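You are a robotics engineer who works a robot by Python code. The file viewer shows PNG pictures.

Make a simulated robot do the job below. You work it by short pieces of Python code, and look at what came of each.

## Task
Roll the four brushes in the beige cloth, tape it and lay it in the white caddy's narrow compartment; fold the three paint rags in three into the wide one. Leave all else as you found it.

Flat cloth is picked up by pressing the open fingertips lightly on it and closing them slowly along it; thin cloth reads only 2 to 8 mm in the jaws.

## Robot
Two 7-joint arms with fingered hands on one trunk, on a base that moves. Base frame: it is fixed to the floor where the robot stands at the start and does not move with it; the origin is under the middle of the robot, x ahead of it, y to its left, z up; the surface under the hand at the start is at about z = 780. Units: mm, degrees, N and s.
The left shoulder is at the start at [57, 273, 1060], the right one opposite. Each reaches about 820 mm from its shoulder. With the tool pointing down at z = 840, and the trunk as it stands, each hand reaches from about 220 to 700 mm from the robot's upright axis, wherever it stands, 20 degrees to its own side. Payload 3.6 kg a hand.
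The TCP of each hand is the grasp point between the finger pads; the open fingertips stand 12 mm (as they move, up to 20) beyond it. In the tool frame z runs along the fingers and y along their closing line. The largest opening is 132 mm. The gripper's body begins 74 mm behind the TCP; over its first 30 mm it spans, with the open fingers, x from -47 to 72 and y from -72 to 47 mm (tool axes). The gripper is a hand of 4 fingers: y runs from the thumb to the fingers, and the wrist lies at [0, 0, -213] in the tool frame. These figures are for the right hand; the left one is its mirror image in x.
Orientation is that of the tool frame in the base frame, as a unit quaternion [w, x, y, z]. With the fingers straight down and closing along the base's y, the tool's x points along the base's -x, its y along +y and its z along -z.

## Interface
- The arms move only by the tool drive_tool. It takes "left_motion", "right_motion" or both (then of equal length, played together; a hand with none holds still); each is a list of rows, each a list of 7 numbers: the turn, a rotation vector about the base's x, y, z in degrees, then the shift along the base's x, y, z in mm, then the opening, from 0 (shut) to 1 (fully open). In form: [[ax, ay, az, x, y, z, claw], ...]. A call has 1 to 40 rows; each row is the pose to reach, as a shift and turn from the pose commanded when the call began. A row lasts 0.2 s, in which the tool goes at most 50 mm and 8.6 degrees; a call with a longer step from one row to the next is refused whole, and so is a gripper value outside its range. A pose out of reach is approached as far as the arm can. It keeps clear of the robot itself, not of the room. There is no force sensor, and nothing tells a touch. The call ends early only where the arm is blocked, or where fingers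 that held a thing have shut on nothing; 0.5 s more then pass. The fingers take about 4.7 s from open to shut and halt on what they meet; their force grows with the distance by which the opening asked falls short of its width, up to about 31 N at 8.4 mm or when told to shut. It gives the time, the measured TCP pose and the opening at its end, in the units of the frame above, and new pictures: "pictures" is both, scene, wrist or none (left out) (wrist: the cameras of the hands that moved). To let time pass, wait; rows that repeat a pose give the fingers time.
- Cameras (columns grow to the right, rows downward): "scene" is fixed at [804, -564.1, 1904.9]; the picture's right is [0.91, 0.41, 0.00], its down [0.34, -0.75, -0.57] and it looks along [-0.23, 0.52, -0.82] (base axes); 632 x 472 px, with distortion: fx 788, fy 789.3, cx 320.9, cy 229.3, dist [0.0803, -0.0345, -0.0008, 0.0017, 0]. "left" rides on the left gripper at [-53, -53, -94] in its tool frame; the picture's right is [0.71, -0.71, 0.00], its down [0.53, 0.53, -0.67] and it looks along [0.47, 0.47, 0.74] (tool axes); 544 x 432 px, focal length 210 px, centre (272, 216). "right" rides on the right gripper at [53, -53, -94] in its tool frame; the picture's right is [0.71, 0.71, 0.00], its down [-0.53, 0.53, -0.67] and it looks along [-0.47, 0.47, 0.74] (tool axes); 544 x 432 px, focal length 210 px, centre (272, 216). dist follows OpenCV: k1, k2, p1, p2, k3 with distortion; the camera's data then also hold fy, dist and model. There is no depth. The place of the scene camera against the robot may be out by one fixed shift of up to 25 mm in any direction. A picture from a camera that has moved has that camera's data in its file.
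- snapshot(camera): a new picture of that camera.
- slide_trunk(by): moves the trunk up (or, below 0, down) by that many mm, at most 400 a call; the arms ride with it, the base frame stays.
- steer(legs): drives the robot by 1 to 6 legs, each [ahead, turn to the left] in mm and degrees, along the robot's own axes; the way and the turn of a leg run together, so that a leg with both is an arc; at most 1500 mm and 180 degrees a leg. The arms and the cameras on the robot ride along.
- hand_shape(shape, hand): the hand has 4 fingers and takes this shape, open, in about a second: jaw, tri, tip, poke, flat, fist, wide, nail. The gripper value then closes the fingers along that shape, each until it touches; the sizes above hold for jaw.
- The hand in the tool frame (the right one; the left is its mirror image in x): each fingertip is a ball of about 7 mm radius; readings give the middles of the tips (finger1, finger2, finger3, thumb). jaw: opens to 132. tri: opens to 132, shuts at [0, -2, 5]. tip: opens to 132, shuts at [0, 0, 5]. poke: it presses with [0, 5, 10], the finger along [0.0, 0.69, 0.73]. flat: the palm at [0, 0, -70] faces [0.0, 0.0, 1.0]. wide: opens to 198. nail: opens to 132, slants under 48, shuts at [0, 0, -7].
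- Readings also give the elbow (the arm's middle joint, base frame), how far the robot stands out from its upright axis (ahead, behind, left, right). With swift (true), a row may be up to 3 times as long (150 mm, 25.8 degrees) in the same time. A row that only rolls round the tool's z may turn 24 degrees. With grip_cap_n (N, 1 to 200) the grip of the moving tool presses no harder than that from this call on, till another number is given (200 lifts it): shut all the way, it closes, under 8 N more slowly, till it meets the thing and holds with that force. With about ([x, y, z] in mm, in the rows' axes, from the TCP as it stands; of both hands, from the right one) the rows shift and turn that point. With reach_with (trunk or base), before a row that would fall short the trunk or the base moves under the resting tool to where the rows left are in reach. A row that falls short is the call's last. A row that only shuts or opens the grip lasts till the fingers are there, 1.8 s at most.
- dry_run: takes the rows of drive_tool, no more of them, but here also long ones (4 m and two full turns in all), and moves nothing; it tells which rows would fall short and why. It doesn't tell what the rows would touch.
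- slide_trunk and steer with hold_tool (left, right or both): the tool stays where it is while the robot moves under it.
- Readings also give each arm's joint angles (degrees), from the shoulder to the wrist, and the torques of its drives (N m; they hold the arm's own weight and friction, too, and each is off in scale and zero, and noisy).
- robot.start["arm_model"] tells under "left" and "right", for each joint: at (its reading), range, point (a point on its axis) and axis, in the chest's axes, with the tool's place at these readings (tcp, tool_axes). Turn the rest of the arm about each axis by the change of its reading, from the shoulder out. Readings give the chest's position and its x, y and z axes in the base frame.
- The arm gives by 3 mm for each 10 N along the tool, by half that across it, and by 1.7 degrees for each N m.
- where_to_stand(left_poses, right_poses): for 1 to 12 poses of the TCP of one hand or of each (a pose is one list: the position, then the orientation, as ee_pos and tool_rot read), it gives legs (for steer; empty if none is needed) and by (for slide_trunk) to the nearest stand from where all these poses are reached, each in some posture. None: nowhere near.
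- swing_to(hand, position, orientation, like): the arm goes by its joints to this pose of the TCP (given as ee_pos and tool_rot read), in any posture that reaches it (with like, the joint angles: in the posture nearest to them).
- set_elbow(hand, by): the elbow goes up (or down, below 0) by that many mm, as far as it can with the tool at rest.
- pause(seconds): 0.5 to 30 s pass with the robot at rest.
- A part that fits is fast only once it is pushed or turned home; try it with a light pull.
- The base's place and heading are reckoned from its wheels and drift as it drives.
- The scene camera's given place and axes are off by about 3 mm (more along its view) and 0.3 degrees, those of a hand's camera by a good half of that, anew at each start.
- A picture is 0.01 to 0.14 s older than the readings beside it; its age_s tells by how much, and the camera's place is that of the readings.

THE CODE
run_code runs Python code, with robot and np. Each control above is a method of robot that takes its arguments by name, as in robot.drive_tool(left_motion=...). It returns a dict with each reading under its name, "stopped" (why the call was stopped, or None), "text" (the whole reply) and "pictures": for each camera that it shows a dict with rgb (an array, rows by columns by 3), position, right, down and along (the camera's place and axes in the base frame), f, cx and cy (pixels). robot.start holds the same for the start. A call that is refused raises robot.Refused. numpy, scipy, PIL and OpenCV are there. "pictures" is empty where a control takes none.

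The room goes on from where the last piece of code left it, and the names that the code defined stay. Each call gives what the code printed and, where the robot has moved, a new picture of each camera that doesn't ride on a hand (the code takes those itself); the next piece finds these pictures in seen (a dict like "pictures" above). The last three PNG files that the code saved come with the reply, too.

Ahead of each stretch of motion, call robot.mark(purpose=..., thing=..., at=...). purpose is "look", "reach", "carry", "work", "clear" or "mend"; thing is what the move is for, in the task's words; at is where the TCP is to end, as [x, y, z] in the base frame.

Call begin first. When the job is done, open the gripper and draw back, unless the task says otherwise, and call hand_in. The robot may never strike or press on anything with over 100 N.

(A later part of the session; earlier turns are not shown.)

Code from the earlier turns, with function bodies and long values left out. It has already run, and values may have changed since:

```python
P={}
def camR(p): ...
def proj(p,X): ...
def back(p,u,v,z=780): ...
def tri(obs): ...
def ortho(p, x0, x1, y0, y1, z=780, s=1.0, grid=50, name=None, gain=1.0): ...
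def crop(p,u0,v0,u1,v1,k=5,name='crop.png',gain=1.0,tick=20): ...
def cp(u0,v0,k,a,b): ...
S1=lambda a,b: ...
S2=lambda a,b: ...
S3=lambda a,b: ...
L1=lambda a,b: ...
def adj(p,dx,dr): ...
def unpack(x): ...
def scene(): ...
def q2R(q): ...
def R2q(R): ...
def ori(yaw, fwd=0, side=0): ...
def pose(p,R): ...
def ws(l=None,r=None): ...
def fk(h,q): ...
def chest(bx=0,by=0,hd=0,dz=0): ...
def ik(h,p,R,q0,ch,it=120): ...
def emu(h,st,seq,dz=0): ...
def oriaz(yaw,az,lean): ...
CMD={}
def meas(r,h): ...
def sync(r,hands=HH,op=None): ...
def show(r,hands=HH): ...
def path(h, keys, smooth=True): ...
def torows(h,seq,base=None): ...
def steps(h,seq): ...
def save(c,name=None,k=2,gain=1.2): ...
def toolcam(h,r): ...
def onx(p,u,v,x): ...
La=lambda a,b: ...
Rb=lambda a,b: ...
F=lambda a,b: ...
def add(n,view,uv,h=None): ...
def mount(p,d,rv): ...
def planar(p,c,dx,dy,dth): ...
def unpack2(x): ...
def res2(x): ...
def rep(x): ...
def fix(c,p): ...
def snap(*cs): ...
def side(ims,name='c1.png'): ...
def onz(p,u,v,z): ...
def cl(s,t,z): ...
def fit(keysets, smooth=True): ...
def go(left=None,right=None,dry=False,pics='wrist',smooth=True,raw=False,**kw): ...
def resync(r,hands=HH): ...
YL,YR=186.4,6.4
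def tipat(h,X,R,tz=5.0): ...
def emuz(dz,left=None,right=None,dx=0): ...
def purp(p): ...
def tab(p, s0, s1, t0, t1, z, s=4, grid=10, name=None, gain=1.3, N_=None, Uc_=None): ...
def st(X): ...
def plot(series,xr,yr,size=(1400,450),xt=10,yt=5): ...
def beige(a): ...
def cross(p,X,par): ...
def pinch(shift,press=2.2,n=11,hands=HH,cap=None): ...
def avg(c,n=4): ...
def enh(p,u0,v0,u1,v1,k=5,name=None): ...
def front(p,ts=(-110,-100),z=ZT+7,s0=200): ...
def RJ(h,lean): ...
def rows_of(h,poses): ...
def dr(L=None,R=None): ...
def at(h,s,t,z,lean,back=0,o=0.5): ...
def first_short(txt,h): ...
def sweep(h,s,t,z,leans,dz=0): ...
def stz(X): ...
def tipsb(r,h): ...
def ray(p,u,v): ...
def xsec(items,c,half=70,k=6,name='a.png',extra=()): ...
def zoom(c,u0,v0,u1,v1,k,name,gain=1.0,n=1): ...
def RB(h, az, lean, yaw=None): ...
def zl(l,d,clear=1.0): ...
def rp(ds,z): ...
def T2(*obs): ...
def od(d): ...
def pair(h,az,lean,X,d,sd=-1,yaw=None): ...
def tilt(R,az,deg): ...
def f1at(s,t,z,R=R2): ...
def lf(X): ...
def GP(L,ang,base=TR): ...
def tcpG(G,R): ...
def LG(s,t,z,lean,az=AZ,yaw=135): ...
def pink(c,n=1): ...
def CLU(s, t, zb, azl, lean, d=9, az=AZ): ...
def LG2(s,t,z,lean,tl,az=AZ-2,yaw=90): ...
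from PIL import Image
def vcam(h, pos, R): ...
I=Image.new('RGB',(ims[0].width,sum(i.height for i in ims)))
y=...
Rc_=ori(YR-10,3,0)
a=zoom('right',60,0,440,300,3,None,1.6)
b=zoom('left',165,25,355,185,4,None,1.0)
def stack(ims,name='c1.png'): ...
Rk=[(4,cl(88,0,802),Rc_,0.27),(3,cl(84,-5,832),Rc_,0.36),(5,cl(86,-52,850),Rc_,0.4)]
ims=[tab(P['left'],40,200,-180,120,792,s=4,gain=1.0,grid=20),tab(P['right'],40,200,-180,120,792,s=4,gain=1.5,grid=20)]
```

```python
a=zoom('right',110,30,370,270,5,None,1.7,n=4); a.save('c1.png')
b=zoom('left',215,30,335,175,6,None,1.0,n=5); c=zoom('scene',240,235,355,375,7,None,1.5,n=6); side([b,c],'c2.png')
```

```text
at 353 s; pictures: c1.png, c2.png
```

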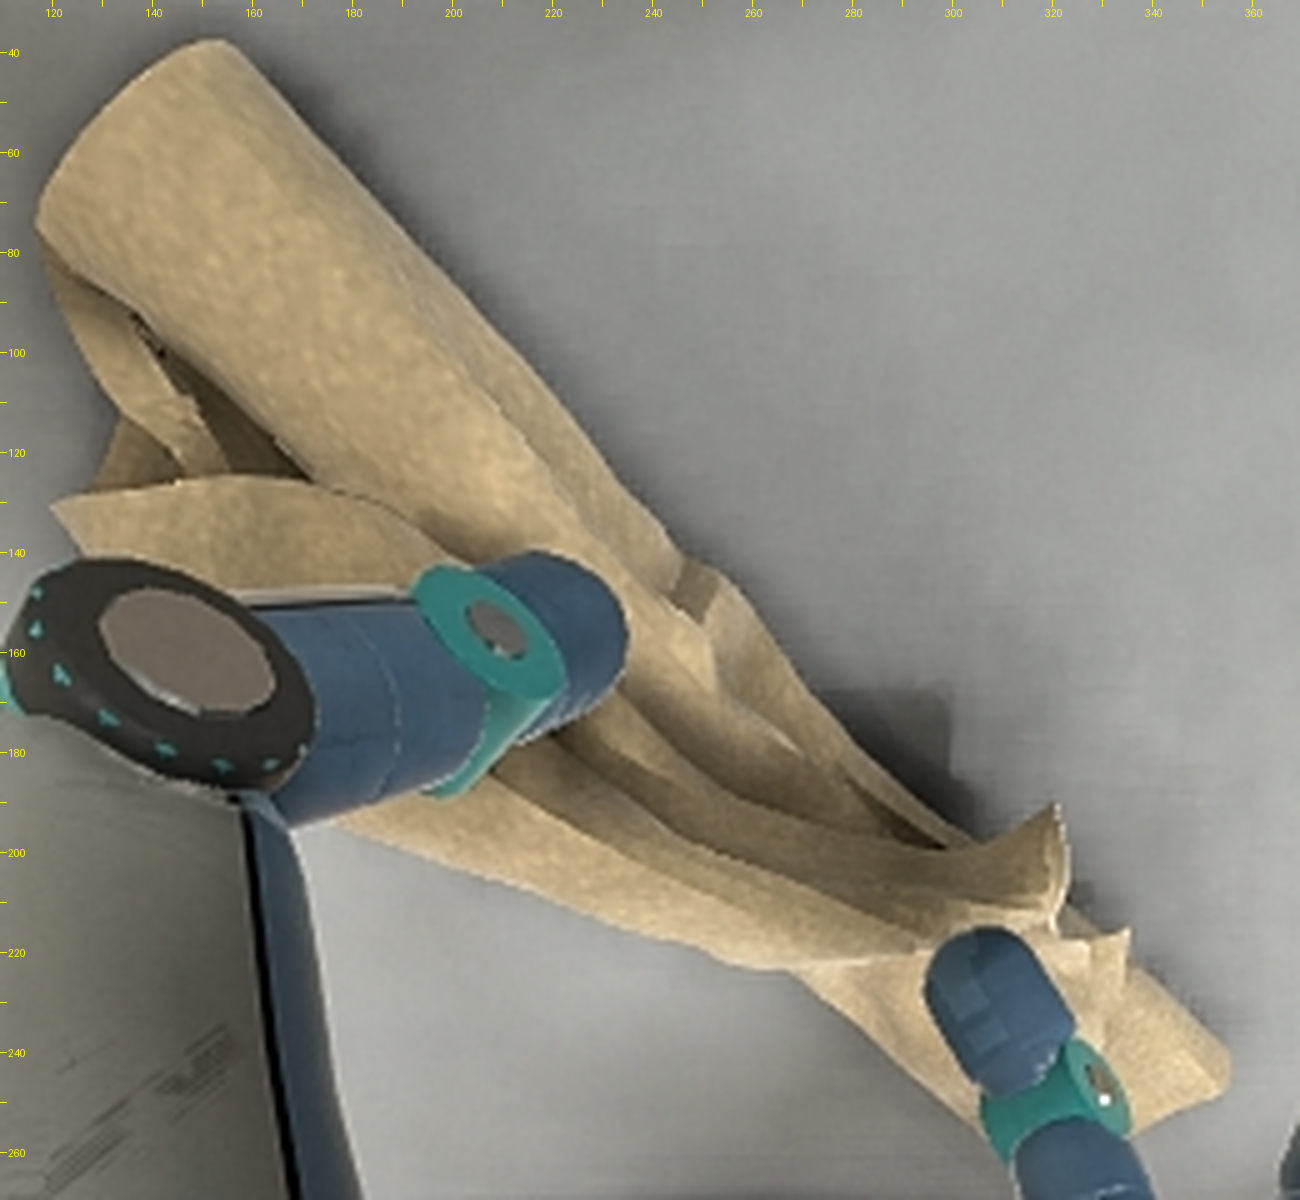

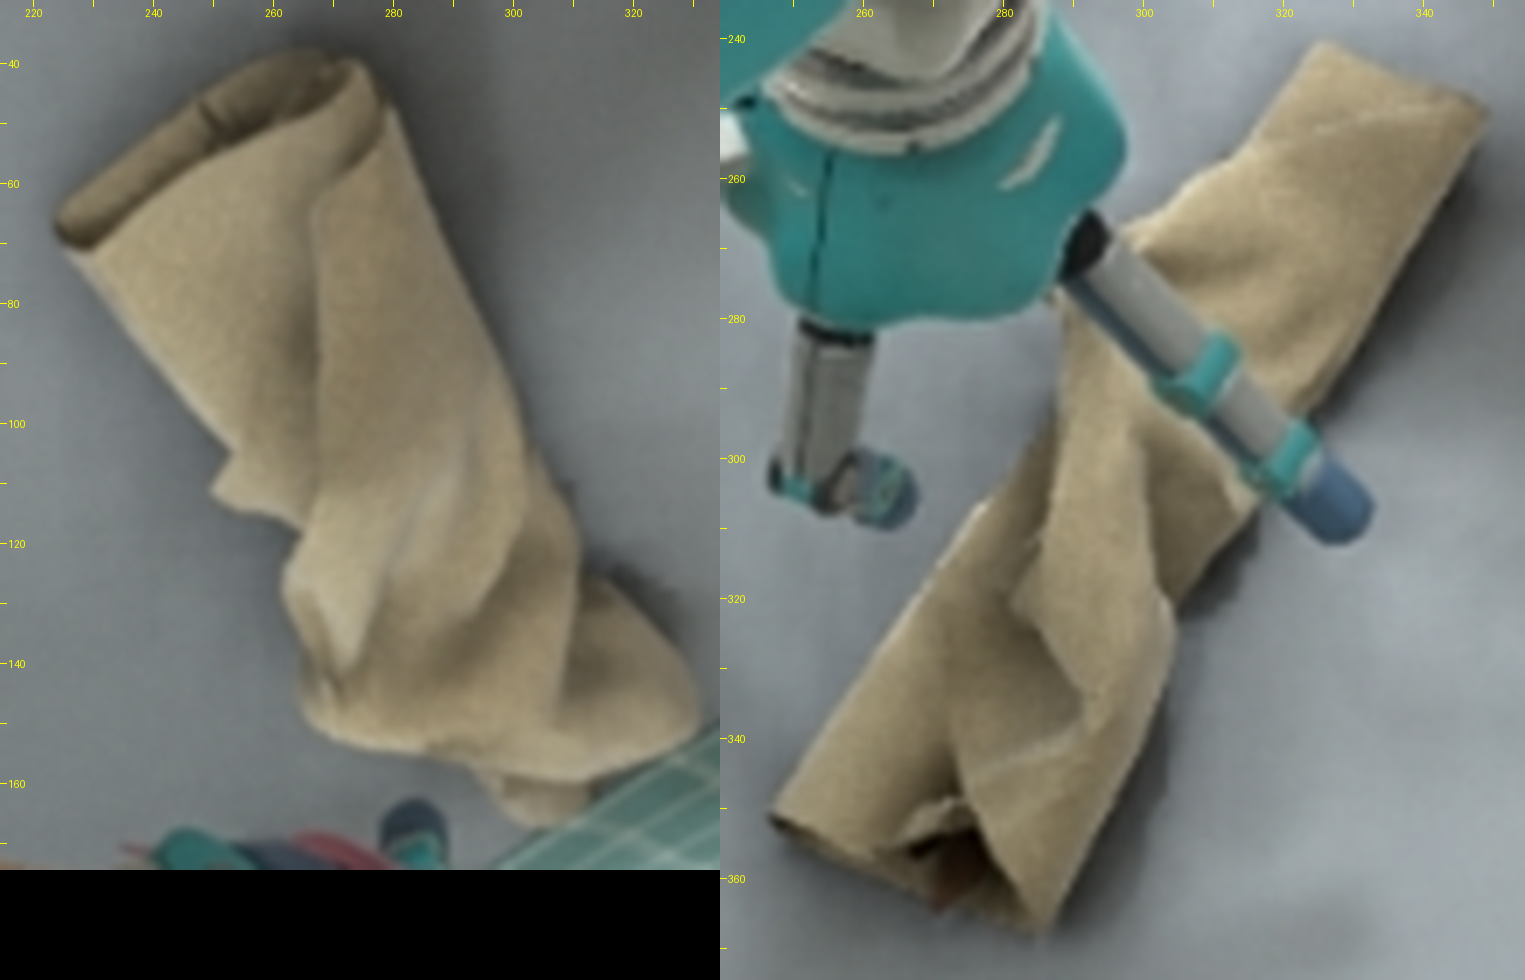

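```python
T2(('right',247,141),('scene',277,306))
T2(('right',255,145),('scene',278,305.5))
T2(('right',119,131),('scene',286,367.5))
T2(('right',153,37),('scene',246.5,351.5))
T2(('right',116.5,74),('scene',262,356))
print('left corner'); T2(('right',335,215),('left',250,111.5))
print('apex'); T2(('right',321,190),('left',266,147)); T2(('right',321,190),('left',262,125))
T2(('right',355,243),('left',224,67))
def epi(ca,ptsa,cb,ptsb):
    ptsb=np.array(ptsb,float); ee=np.concatenate([np.linspace(ptsb[i],ptsb[i+1],14) for i in range(len(ptsb)-1)])
    for u,v in ptsa:
        res=[tri([(P[ca],u,v),(P[cb],a,b)]) for a,b in ee]
        j=int(np.argmin([np.sum(e) for X,e in res])); print((u,v),ee[j].round(),stz(res[j][0]).round(1),res[j][1])
print('side edge'); epi('right',[(130,128.5),(145,126),(160,124.5),(175,127),(188,131),(200,140)],'scene',[(286,367.5),(281,359),(276,350),(272,340),(271,330),(271,320),(277,306)])
Pc=dict(P)
```

```text
[ 90.9 -68.2 805.7] [8.6 8.6]
[ 91.6 -62.4 799.8] [7. 7.]
[ 138.8 -151.4  793.9] [1.1 1.1]
[  71.3 -143.8  793.6] [1.3 1.3]
[  97.6 -151.   805.5] [4. 4.]
left corner
[107.6  35.6 791. ] [0.4 0.4]
apex
[ 85.8 -10.  809.6] [1.1 1.1]
[ 97.4   3.5 788. ] [2.5 2.5]
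[127.6  90.8 787.5] [0.5 0.5]
side edge
(130, 128.5) [286. 368.] [ 137.6 -148.   786.4] [0.9 0.9]
(145, 126) [286. 368.] [ 136.  -142.8  775.6] [0.2 0.2]
(160, 124.5) [279. 356.] [ 121.2 -131.1  785.8] [0. 0.]
(175, 127) [273. 342.] [ 107.7 -119.1  800.3] [0.1 0.1]
(188, 131) [272. 335.] [ 102.7 -110.6  804.8] [0. 0.]
(200, 140) [271. 327.] [  98.8 -101.3  813.5] [0.1 0.1]
at 353 s; pictures: none, as the robot has not moved
```

```python
robot.mark(purpose='mend',thing='beige cloth',at=list(map(float,cl(92,-67,805))))
r=robot.hand_shape(shape='poke',hand='right'); CMD['right'][2]=1.0; show(r,('right',))
snap()
a=Image.fromarray(np.clip(P['right']['rgb']*1.5,0,255).astype('uint8')).resize((1088,864),Image.LANCZOS); c=zoom('scene',225,215,355,375,5,None,1.5,n=3); side([a,c],'c2.png')
print(r['text'][:900])
```

```text
t 354.5 stopped None
right pos [505.5 -30.2 850.6] d [0.2 0.6 0.6] rot err [ 0.1 -0.   0. ] w 0.0 q [ 144.   49. -114.  119.  125.  -58.    1.] tq [12.59, 3.67, 2.18, -2.46, -0.03, -0.02, 0.02]
   tips [[17.0, 0.1, -24.0], [-0.6, 18.3, -25.7], [-18.3, -0.2, -25.7], [0.2, 1.8, 4.9]]
t: 354.5
left_ee_pos: [540.3, 146.4, 934.7]
left_tool_rot: [0.247, 0.718, -0.62, 0.197]
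left_width: 0.0
left_shape: jaw
left_fingertips: [[-8.1, -0.4, 7.5], [-0.3, 7.1, 9.9], [5.9, -0.2, 10.8], [-0.1, -3.0, 6.1]]
left_joint angles: [111.5, 62.0, -78.3, 101.2, -44.5, 64.8, 57.3]
left_joint torques: [12.93, 2.45, 5.05, -1.76, 0.39, -0.31, 0.17]
left_elbow: [353.1, 490.1, 1081.0]
right_ee_pos: [505.5, -30.2, 850.6]
right_tool_rot: [0.026, 0.031, 0.999, 0.005]
right_width: 0.0
right_shape: poke
right_fingertips: [[17.0, 0.1, -24.0], [-0.6, 18.3, -25.7], [-18.3, -0.2, -25.7], [0.2, 1.8, 4.9]]
right_joint angles: [143.7, 49.0, -114.3, 119.1, 125.2, -58.2, 0.7]
right_joint torques: [12.59, 3.67, 2.18, -2.46, -0.03, -0.02, 0.02]
right_elbow: [450.0, -285.9, 1198.0]
trunk travel left (down, up): [-226.0, 450.0]
robot x, y, heading: [116.0, 1.5, 9.7]
stands out: [540.0, 250.0, 500.0, 410.0]
chest
at 355 s; pictures: scene, c2.png
```

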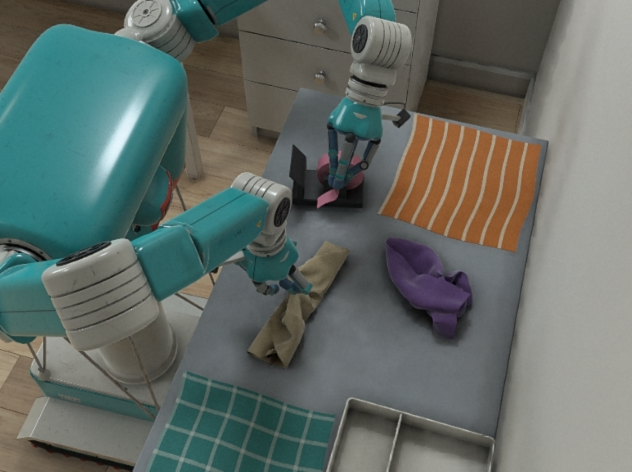

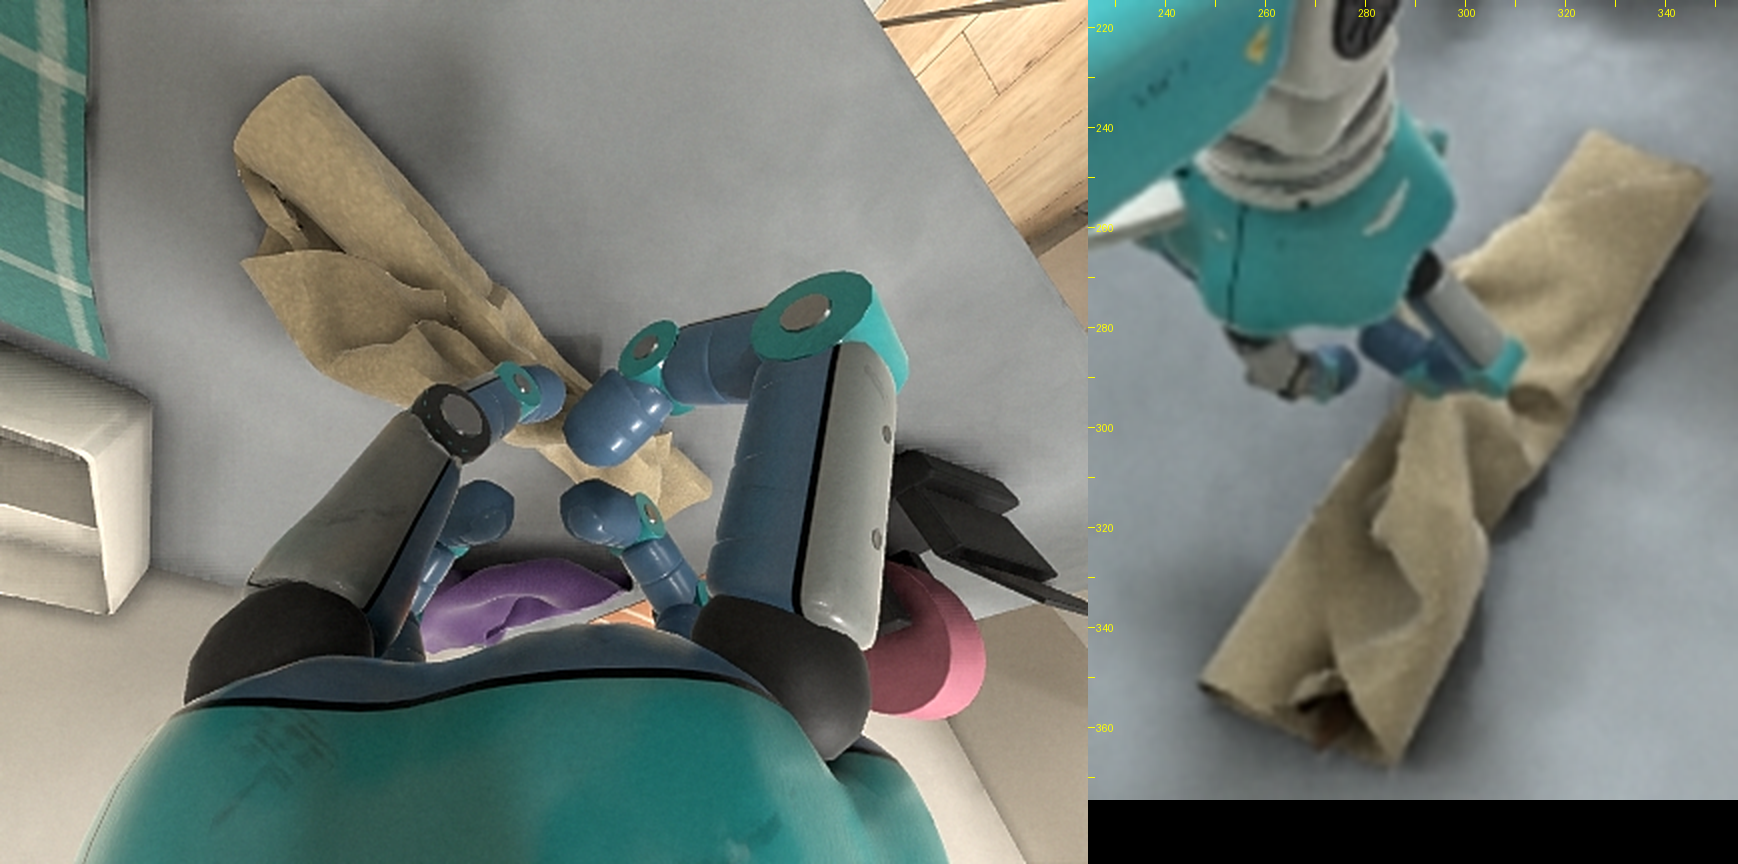

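```python
a=zoom('right',140,95,300,215,8,None,1.8,n=5); a.save('c1.png')
b=tab(P['right'],60,160,-150,-20,800,s=8,gain=1.7); c=tab(P['scene'],60,160,-150,-20,800,s=8,gain=1.6); side([b,c],'c2.png')
```

```text
at 355 s; pictures: c1.png
```

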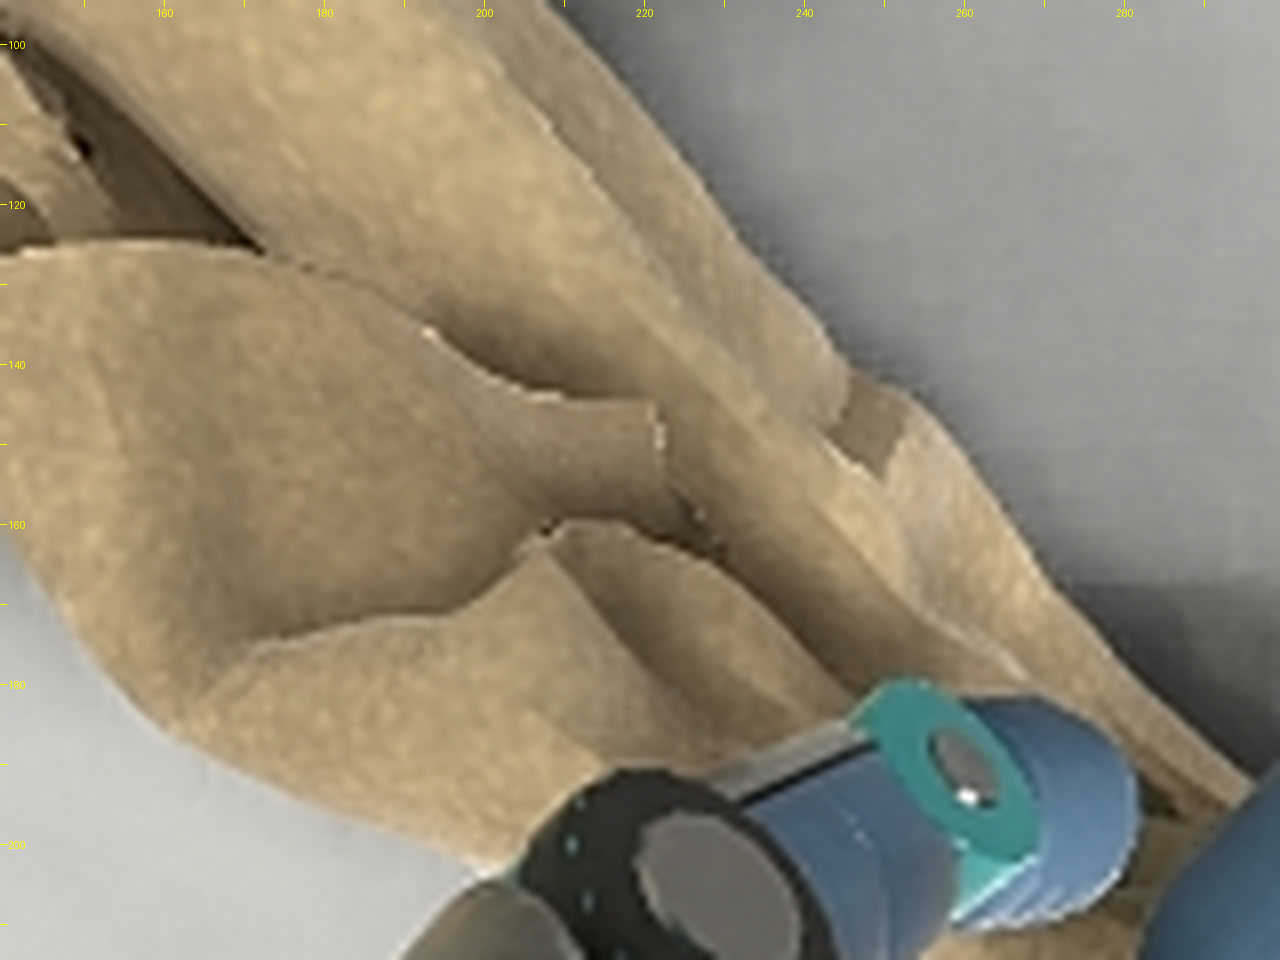

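View /tmp/c2.png

```text
The path /tmp/c2.png does not exist. Please provide a valid path.
```

```python
b=tab(P['right'],60,160,-160,-40,803,s=7,gain=1.7); c=tab(P['scene'],60,160,-160,-40,803,s=7,gain=1.6); side([b,c],'m2.png')
for z in (795,800,805,810): print(z,stz(back(P['right'],221,144.5,z)).round(1),proj(P['scene'],back(P['right'],221,144.5,z)).round(1))
zoom('scene',255,300,310,370,14,'m1.png',1.7,n=10)
import os; print(os.getcwd())
```

```text
795 [104.2 -87.9 795. ] [277.6 326.1]
800 [101.4 -88.2 800. ] [275.7 324.3]
805 [ 98.6 -88.4 805. ] [273.8 322.5]
810 [ 95.8 -88.7 810. ] [271.9 320.6]
/workdir/runs/start0
at 355 s; pictures: m2.png, m1.png
```

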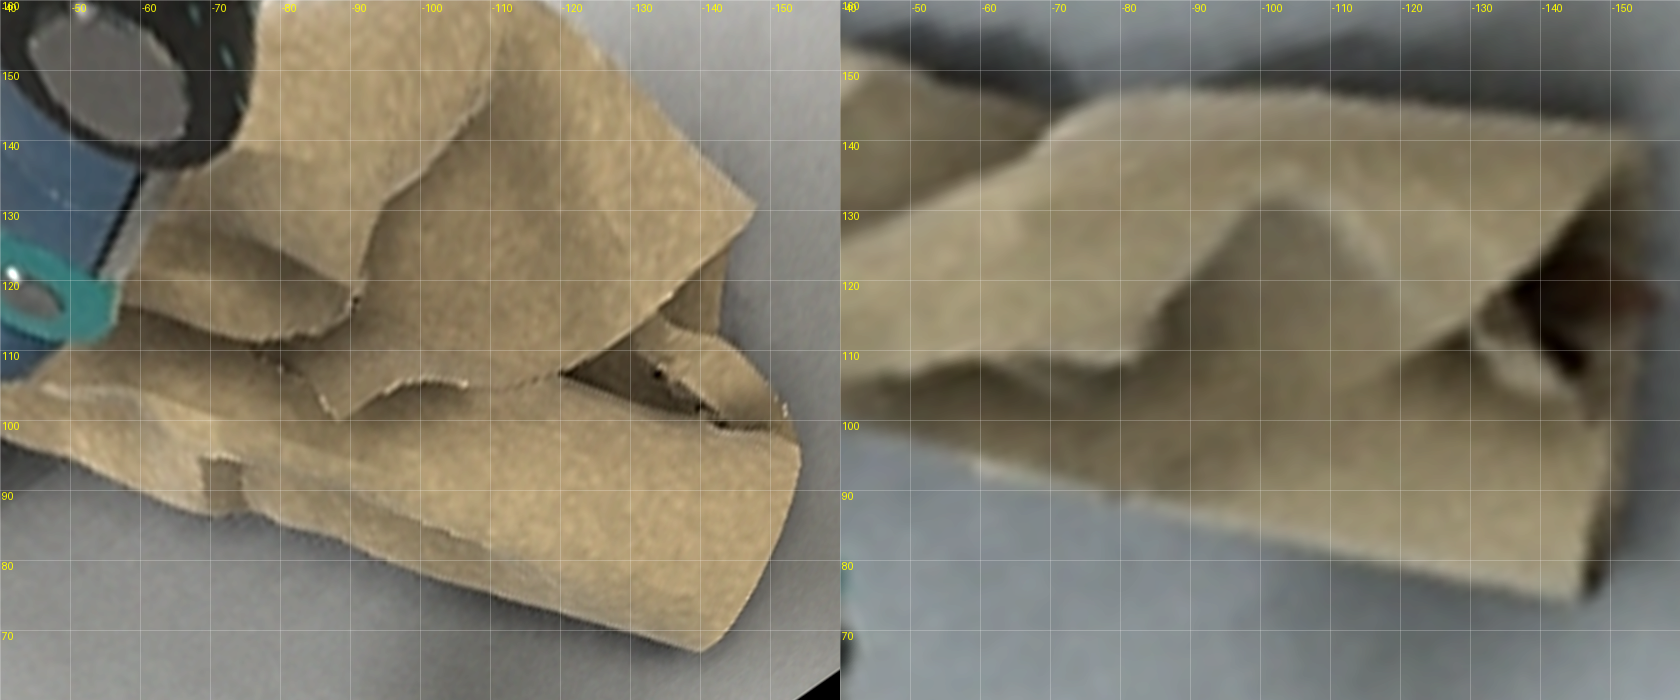

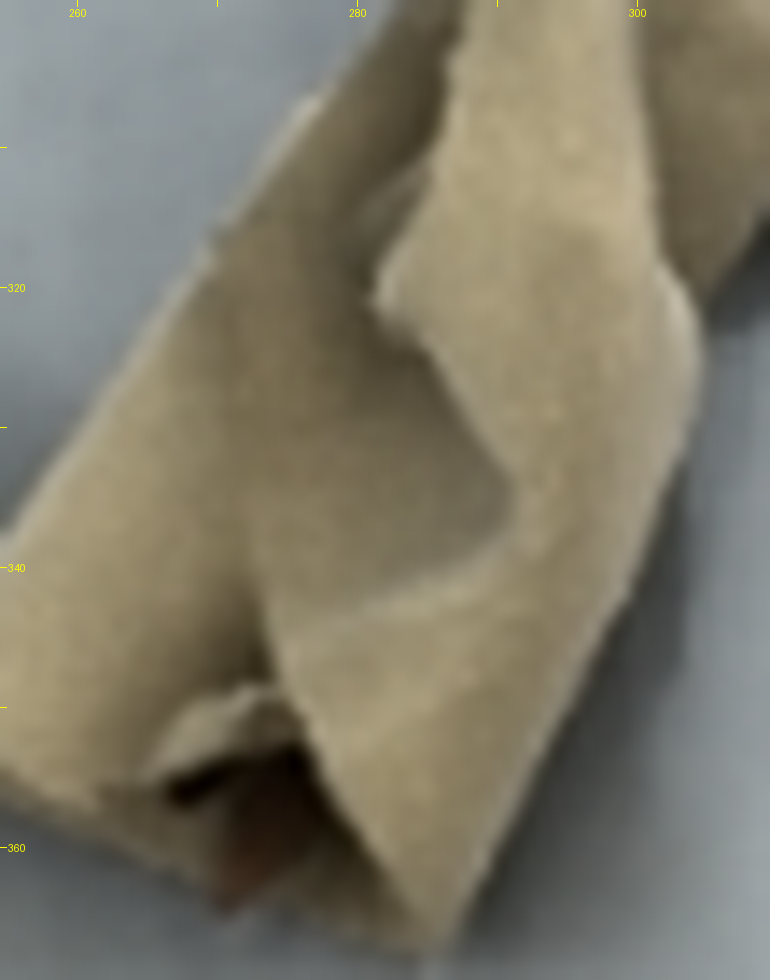

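```python
def PK(s,t,zb,R=None):
    R=Rc_ if R is None else R
    return (cl(s,t,zb+7)-R.apply([0.2,1.8,4.9]),R,1.0)
Pd=dict(P)
r=go(None,[(4,*PK(100,-88,830)),(3,*PK(106,-93,814))],pics='none')
snap()
a=zoom('right',170,110,330,230,8,None,1.8,n=4); a.save('c1.png')
for z in (795,800,805,810): print(z,proj(P['right'],back(Pd['right'],221,144.5,z)).round(1))
```

```text
t 357.0 stopped None
right pos [530.3 -70.8 826.6] d [0.8 0.3 0.7] rot err [ 0.1 -0.   0. ] w 0.0 q [ 140.   55. -119.  121.  120.  -56.   -3.] tq [12.74, 1.67, 2.34, -2.14, -0.02, 0.09, 0.03]
   tips [[19.2, -0.6, -26.9], [-0.1, 18.7, -27.3], [-19.6, -0.4, -27.3], [0.3, 0.4, 5.4]]
795 [285.3 172.9]
800 [287.8 174. ]
805 [290.5 175.2]
810 [293.4 176.5]
at 358 s; pictures: scene, c1.png
```

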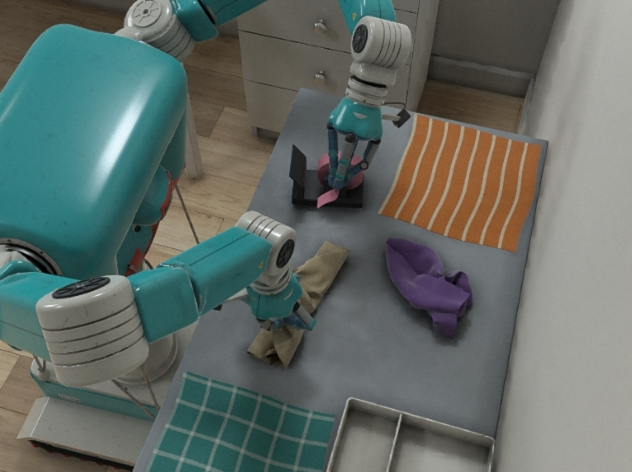

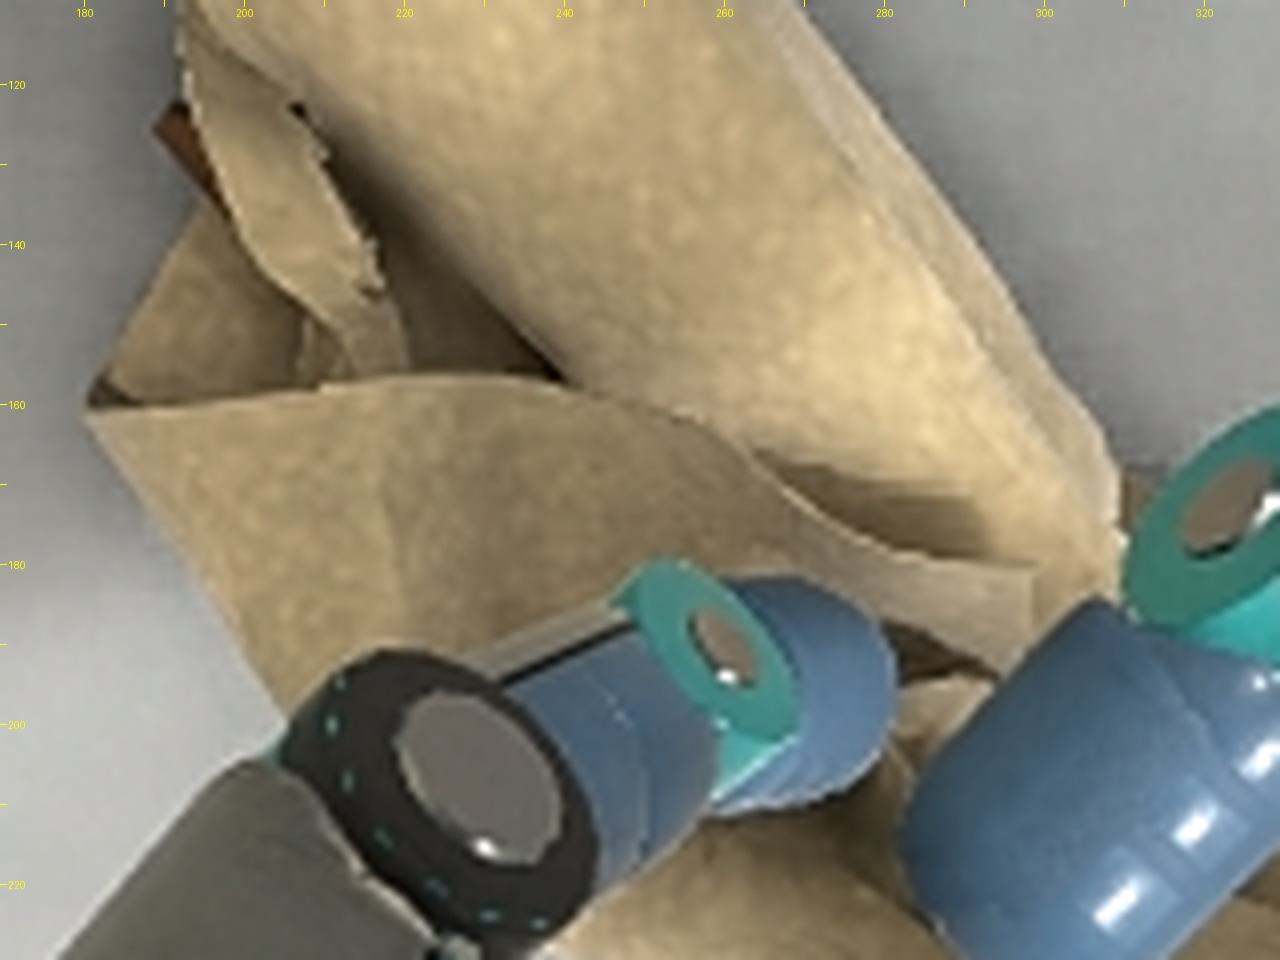

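```python
def T3(*obs):
    X,e=tri(list(obs)); print(np.round(stz(X),1),e); return X
T3((Pd['right'],221,144.5),(P['right'],298.5,180.5))
T3((Pd['right'],119.5,131),(P['right'],180,161.5))
T3((Pd['right'],172,126),(P['right'],240,157))
T3((Pd['right'],150,114),(P['right'],217,145))
def epi2(pa,ptsa,pb,ptsb):
    ptsb=np.array(ptsb,float); ee=np.concatenate([np.linspace(ptsb[i],ptsb[i+1],14) for i in range(len(ptsb)-1)])
    for u,v in ptsa:
        res=[tri([(pa,u,v),(pb,a,b)]) for a,b in ee]
        j=int(np.argmin([np.sum(e) for X,e in res])); print((u,v),ee[j].round(),stz(res[j][0]).round(1),res[j][1])
epi2(Pd['right'],[(186,131),(193,136),(200,141),(208,144)],P['right'],[(240,157),(256,162),(263,167),(272,174),(282,178),(298,180.5)])
Image.fromarray(np.clip(P['right']['rgb']*1.5,0,255).astype('uint8')).resize((1088,864),Image.LANCZOS).save('m1.png')
```

```text
[ 91.2 -89.1 819. ] [0.4 0.4]
[ 131.9 -148.4  801.9] [0.2 0.2]
[ 106.8 -120.   803.3] [0.2 0.2]
[ 109.  -134.3  800.8] [0.3 0.3]
(186, 131) [254. 161.] [ 105.4 -111.5  801.7] [0. 0.]
(193, 136) [240. 157.] [ 138.6 -110.9  747.6] [0. 0.]
(200, 141) [270. 172.] [ 102.8 -101.   807.9] [0. 0.]
(208, 144) [268. 171.] [113.9 -96.  787.4] [0. 0.]
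at 358 s; pictures: m1.png
```

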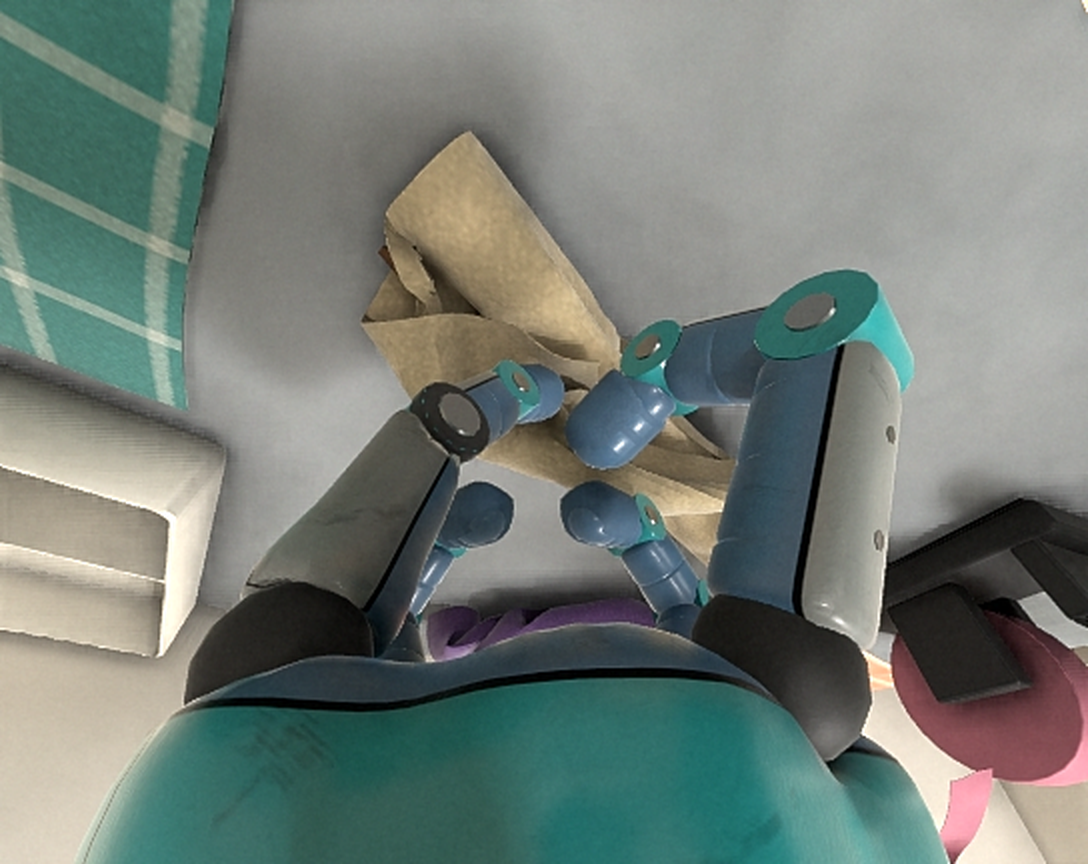

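```python
robot.mark(purpose='mend',thing='beige cloth',at=list(map(float,PK(62,-136,788)[0])))
r=go(None,[(3,*PK(103,-94,799.5)),(4,*PK(88,-105,797))],pics='none')
snap()
a=zoom('right',130,60,380,260,4,None,1.7); b=zoom('scene',235,290,320,375,9,None,1.6,n=3); side([a,b],'m1.png')
```

```text
t 359.8 stopped None
right pos [513.9 -83.6 813.6] d [0.9 1.5 4.7] rot err [ 0.4 -0.3  0.1] w 0.0 q [ 141.   56. -122.  126.  117.  -53.    0.] tq [8.73, -0.84, 0.41, 0.22, 0.3, -0.38, 0.08]
   tips [[19.2, -0.6, -26.9], [-0.1, 18.7, -27.3], [-19.6, -0.4, -27.3], [-0.4, 4.2, 3.5]]
at 360 s; pictures: scene, m1.png
```

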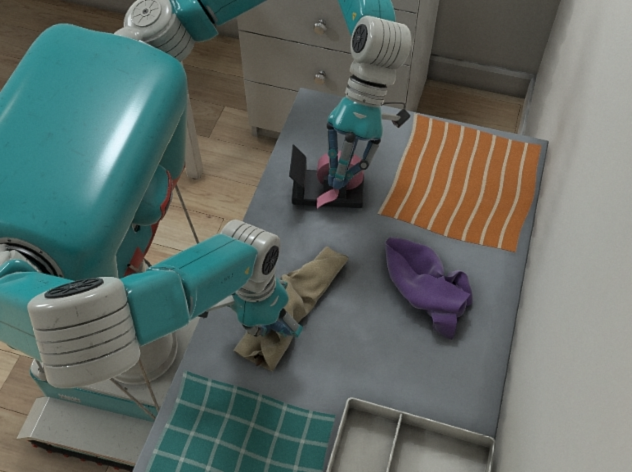

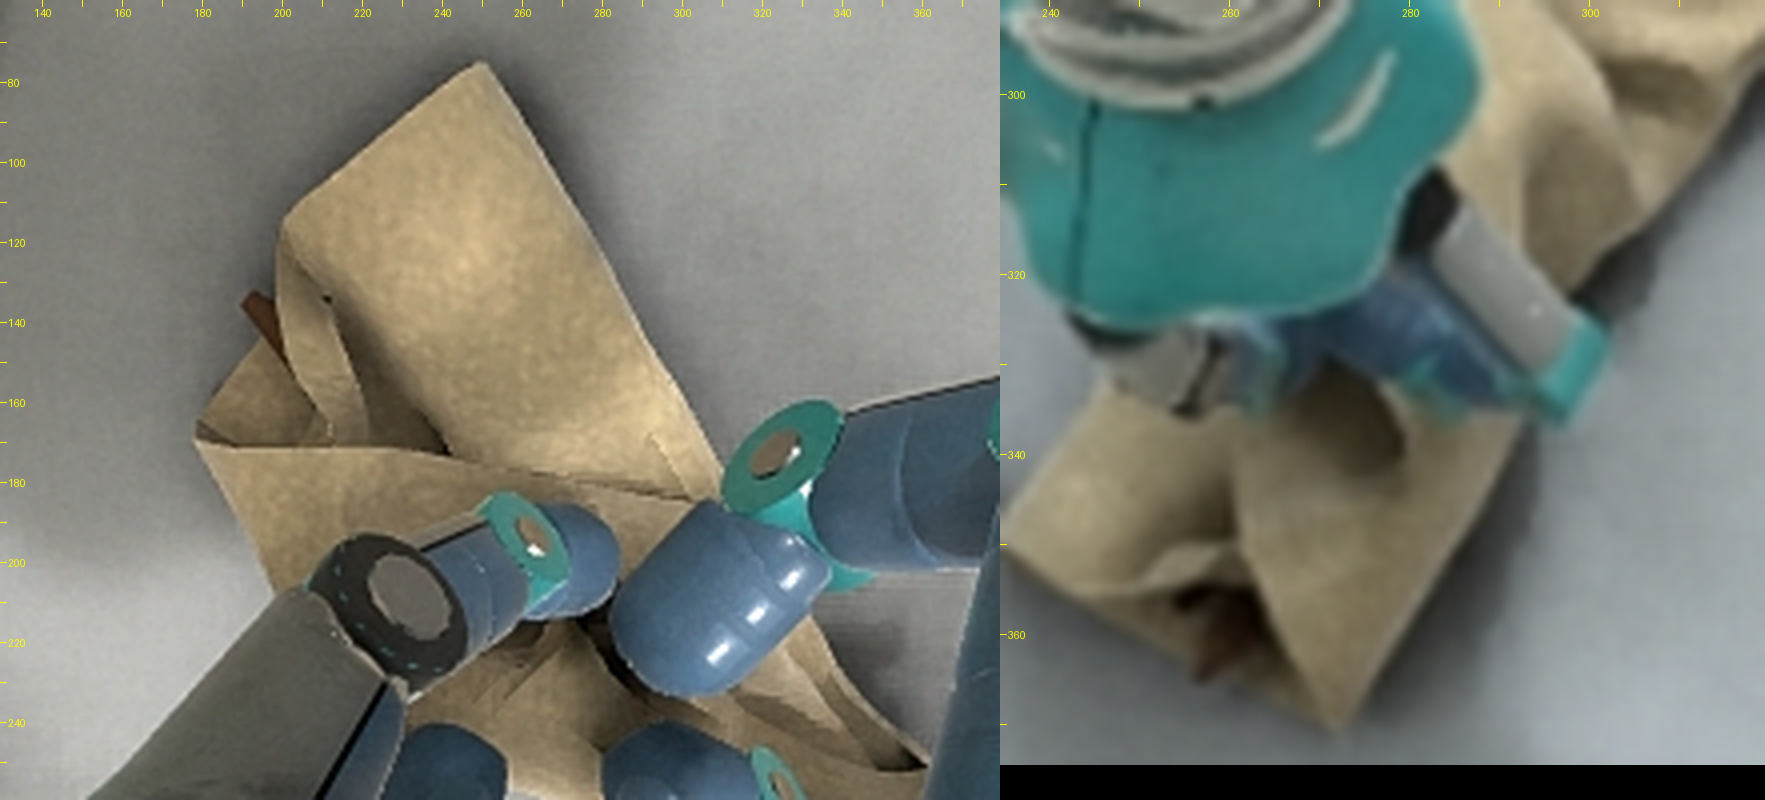

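```python
r=go(None,[(4,*PK(84,-106,838))],pics='none')
snap(); Pe=dict(P)
r=robot.hand_shape(shape='tip',hand='right'); CMD['right'][2]=1.0; show(r,('right',))
snap()
a=zoom('right',150,80,370,280,5,None,1.7,n=3); b=zoom('scene',225,280,320,380,9,None,1.6,n=3); side([a,b],'m1.png')
```

```text
t 364.3 stopped None
right pos [509.4 -86.8 851.3] d [ 0.3 -0.3  1.4] rot err [-0.1  0.1  0. ] w 0.0 q [ 144.   59. -118.  126.  122.  -60.   -3.] tq [12.15, 1.93, 2.47, -1.94, 0.05, -0.01, 0.13]
   tips [[19.2, -0.6, -26.9], [-0.1, 18.7, -27.3], [-19.6, -0.4, -27.3], [0.2, 0.3, 6.4]]
t 365.6 stopped None
right pos [509.2 -86.7 851. ] d [ 0.1 -0.2  1.1] rot err [-0.1  0.1  0. ] w 131.8 q [ 144.   59. -118.  126.  122.  -60.   -2.] tq [11.8, 1.13, 2.43, -2.11, 0.02, 0.01, 0.01]
   tips [[94.7, 0.1, -7.1], [-0.1, 71.0, 6.2], [-91.3, -0.4, -5.1], [-0.1, -71.4, 6.2]]
at 366 s; pictures: scene, m1.png
```

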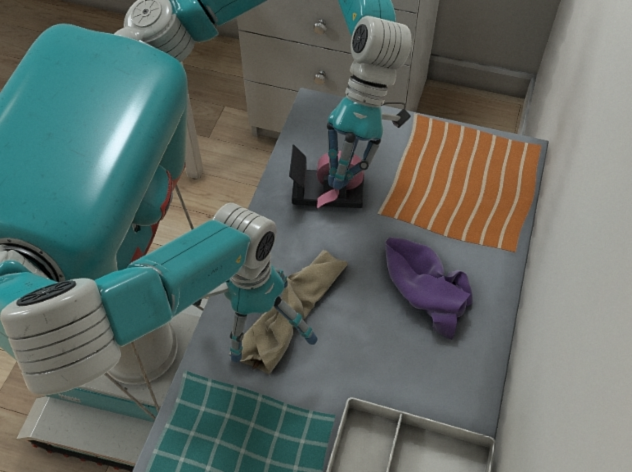

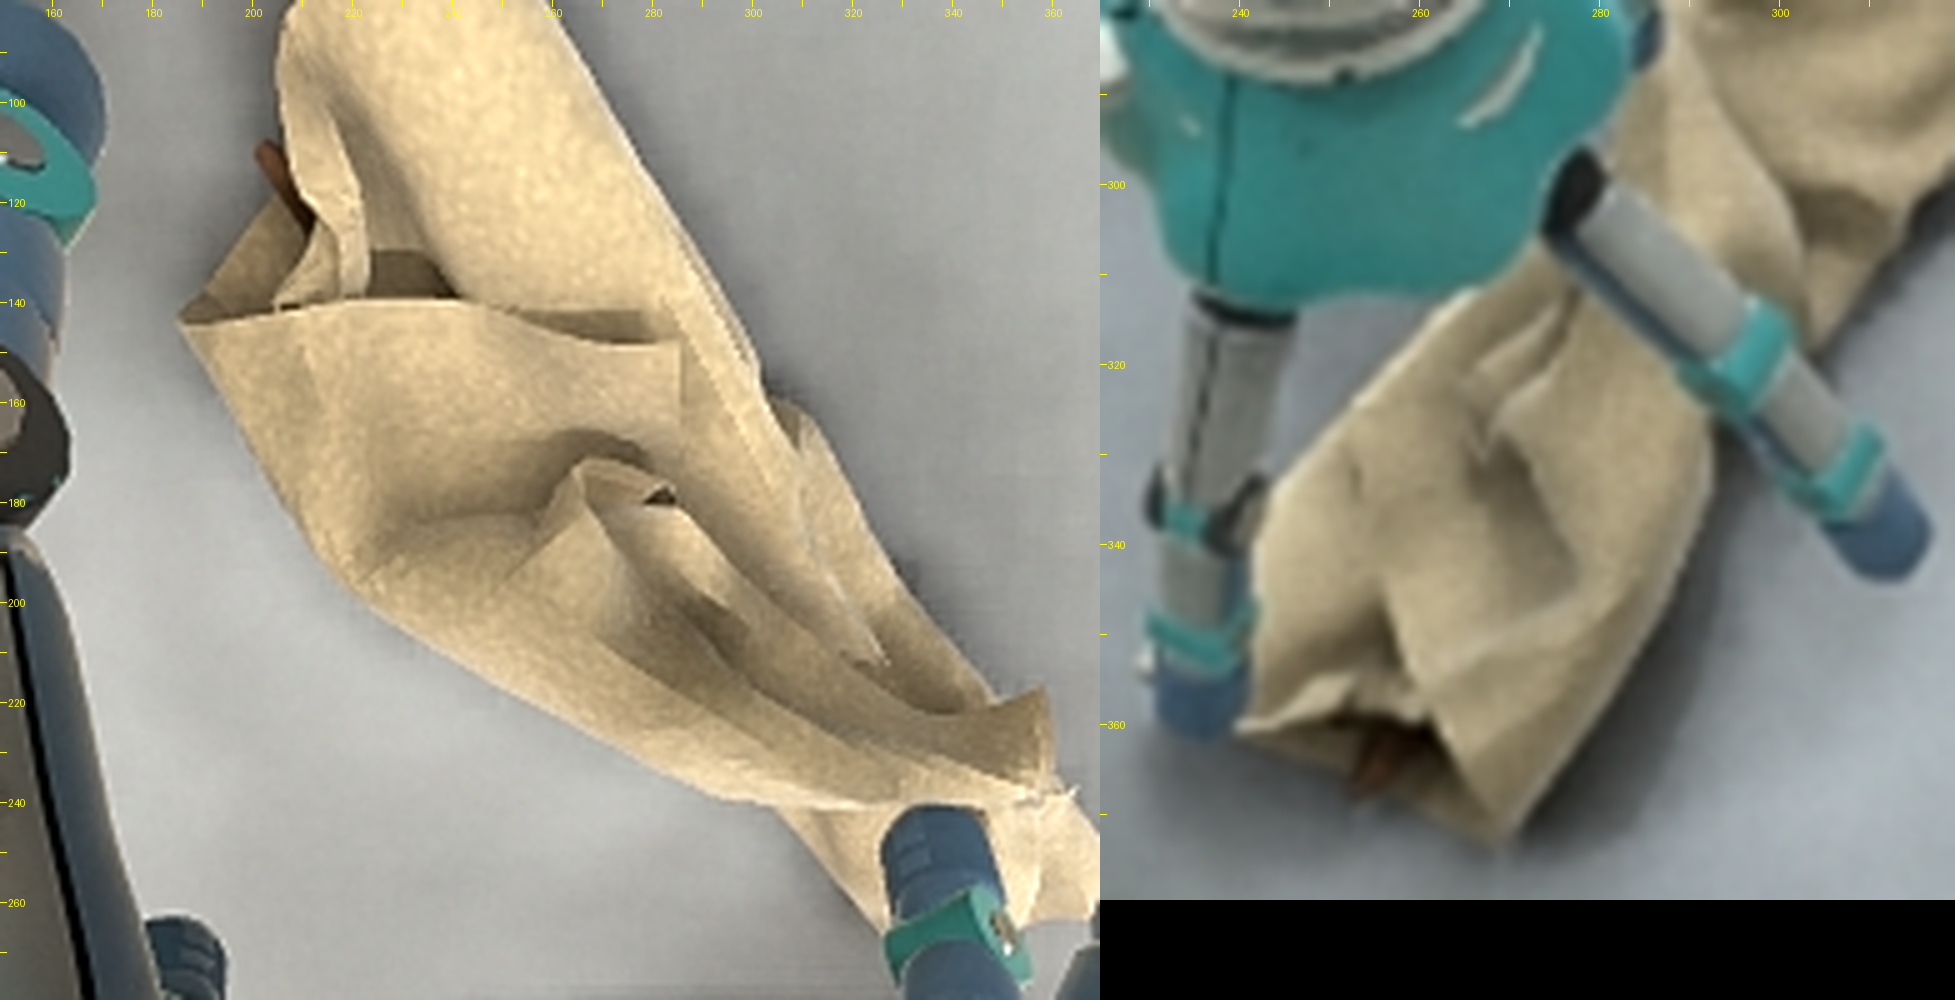

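```python
for z in (800,805,810,815): X=back(P['right'],285.5,147.5,z); print(z,stz(X).round(1),proj(P['scene'],X).round(1))
T2(('right',285.5,147.5),('scene',252.5,331.5))
T2(('right',266,171.5),('scene',266.5,330)); T2(('right',281,176),('scene',264,322))
T2(('right',185,144),('scene',269,373))
a=zoom('scene',240,310,285,355,20,None,1.7,n=12); b=tab(P['right'],40,140,-170,-50,808,s=8,gain=1.6); side([a,b],'m1.png')
```

```text
800 [  74.2 -106.4  800. ] [255.5 329.6]
805 [  72.2 -107.9  805. ] [253.7 328.6]
810 [  70.3 -109.5  810. ] [252.  327.7]
815 [  68.4 -111.1  815. ] [250.3 326.7]
[  72.  -109.9  803.4] [2.4 2.4]
[  93.3 -108.6  810.8] [1.4 1.4]
[ 86.5 -99.9 817.2] [1.6 1.6]
[ 117.7 -166.7  794.1] [0. 0.]
at 366 s; pictures: m1.png
```

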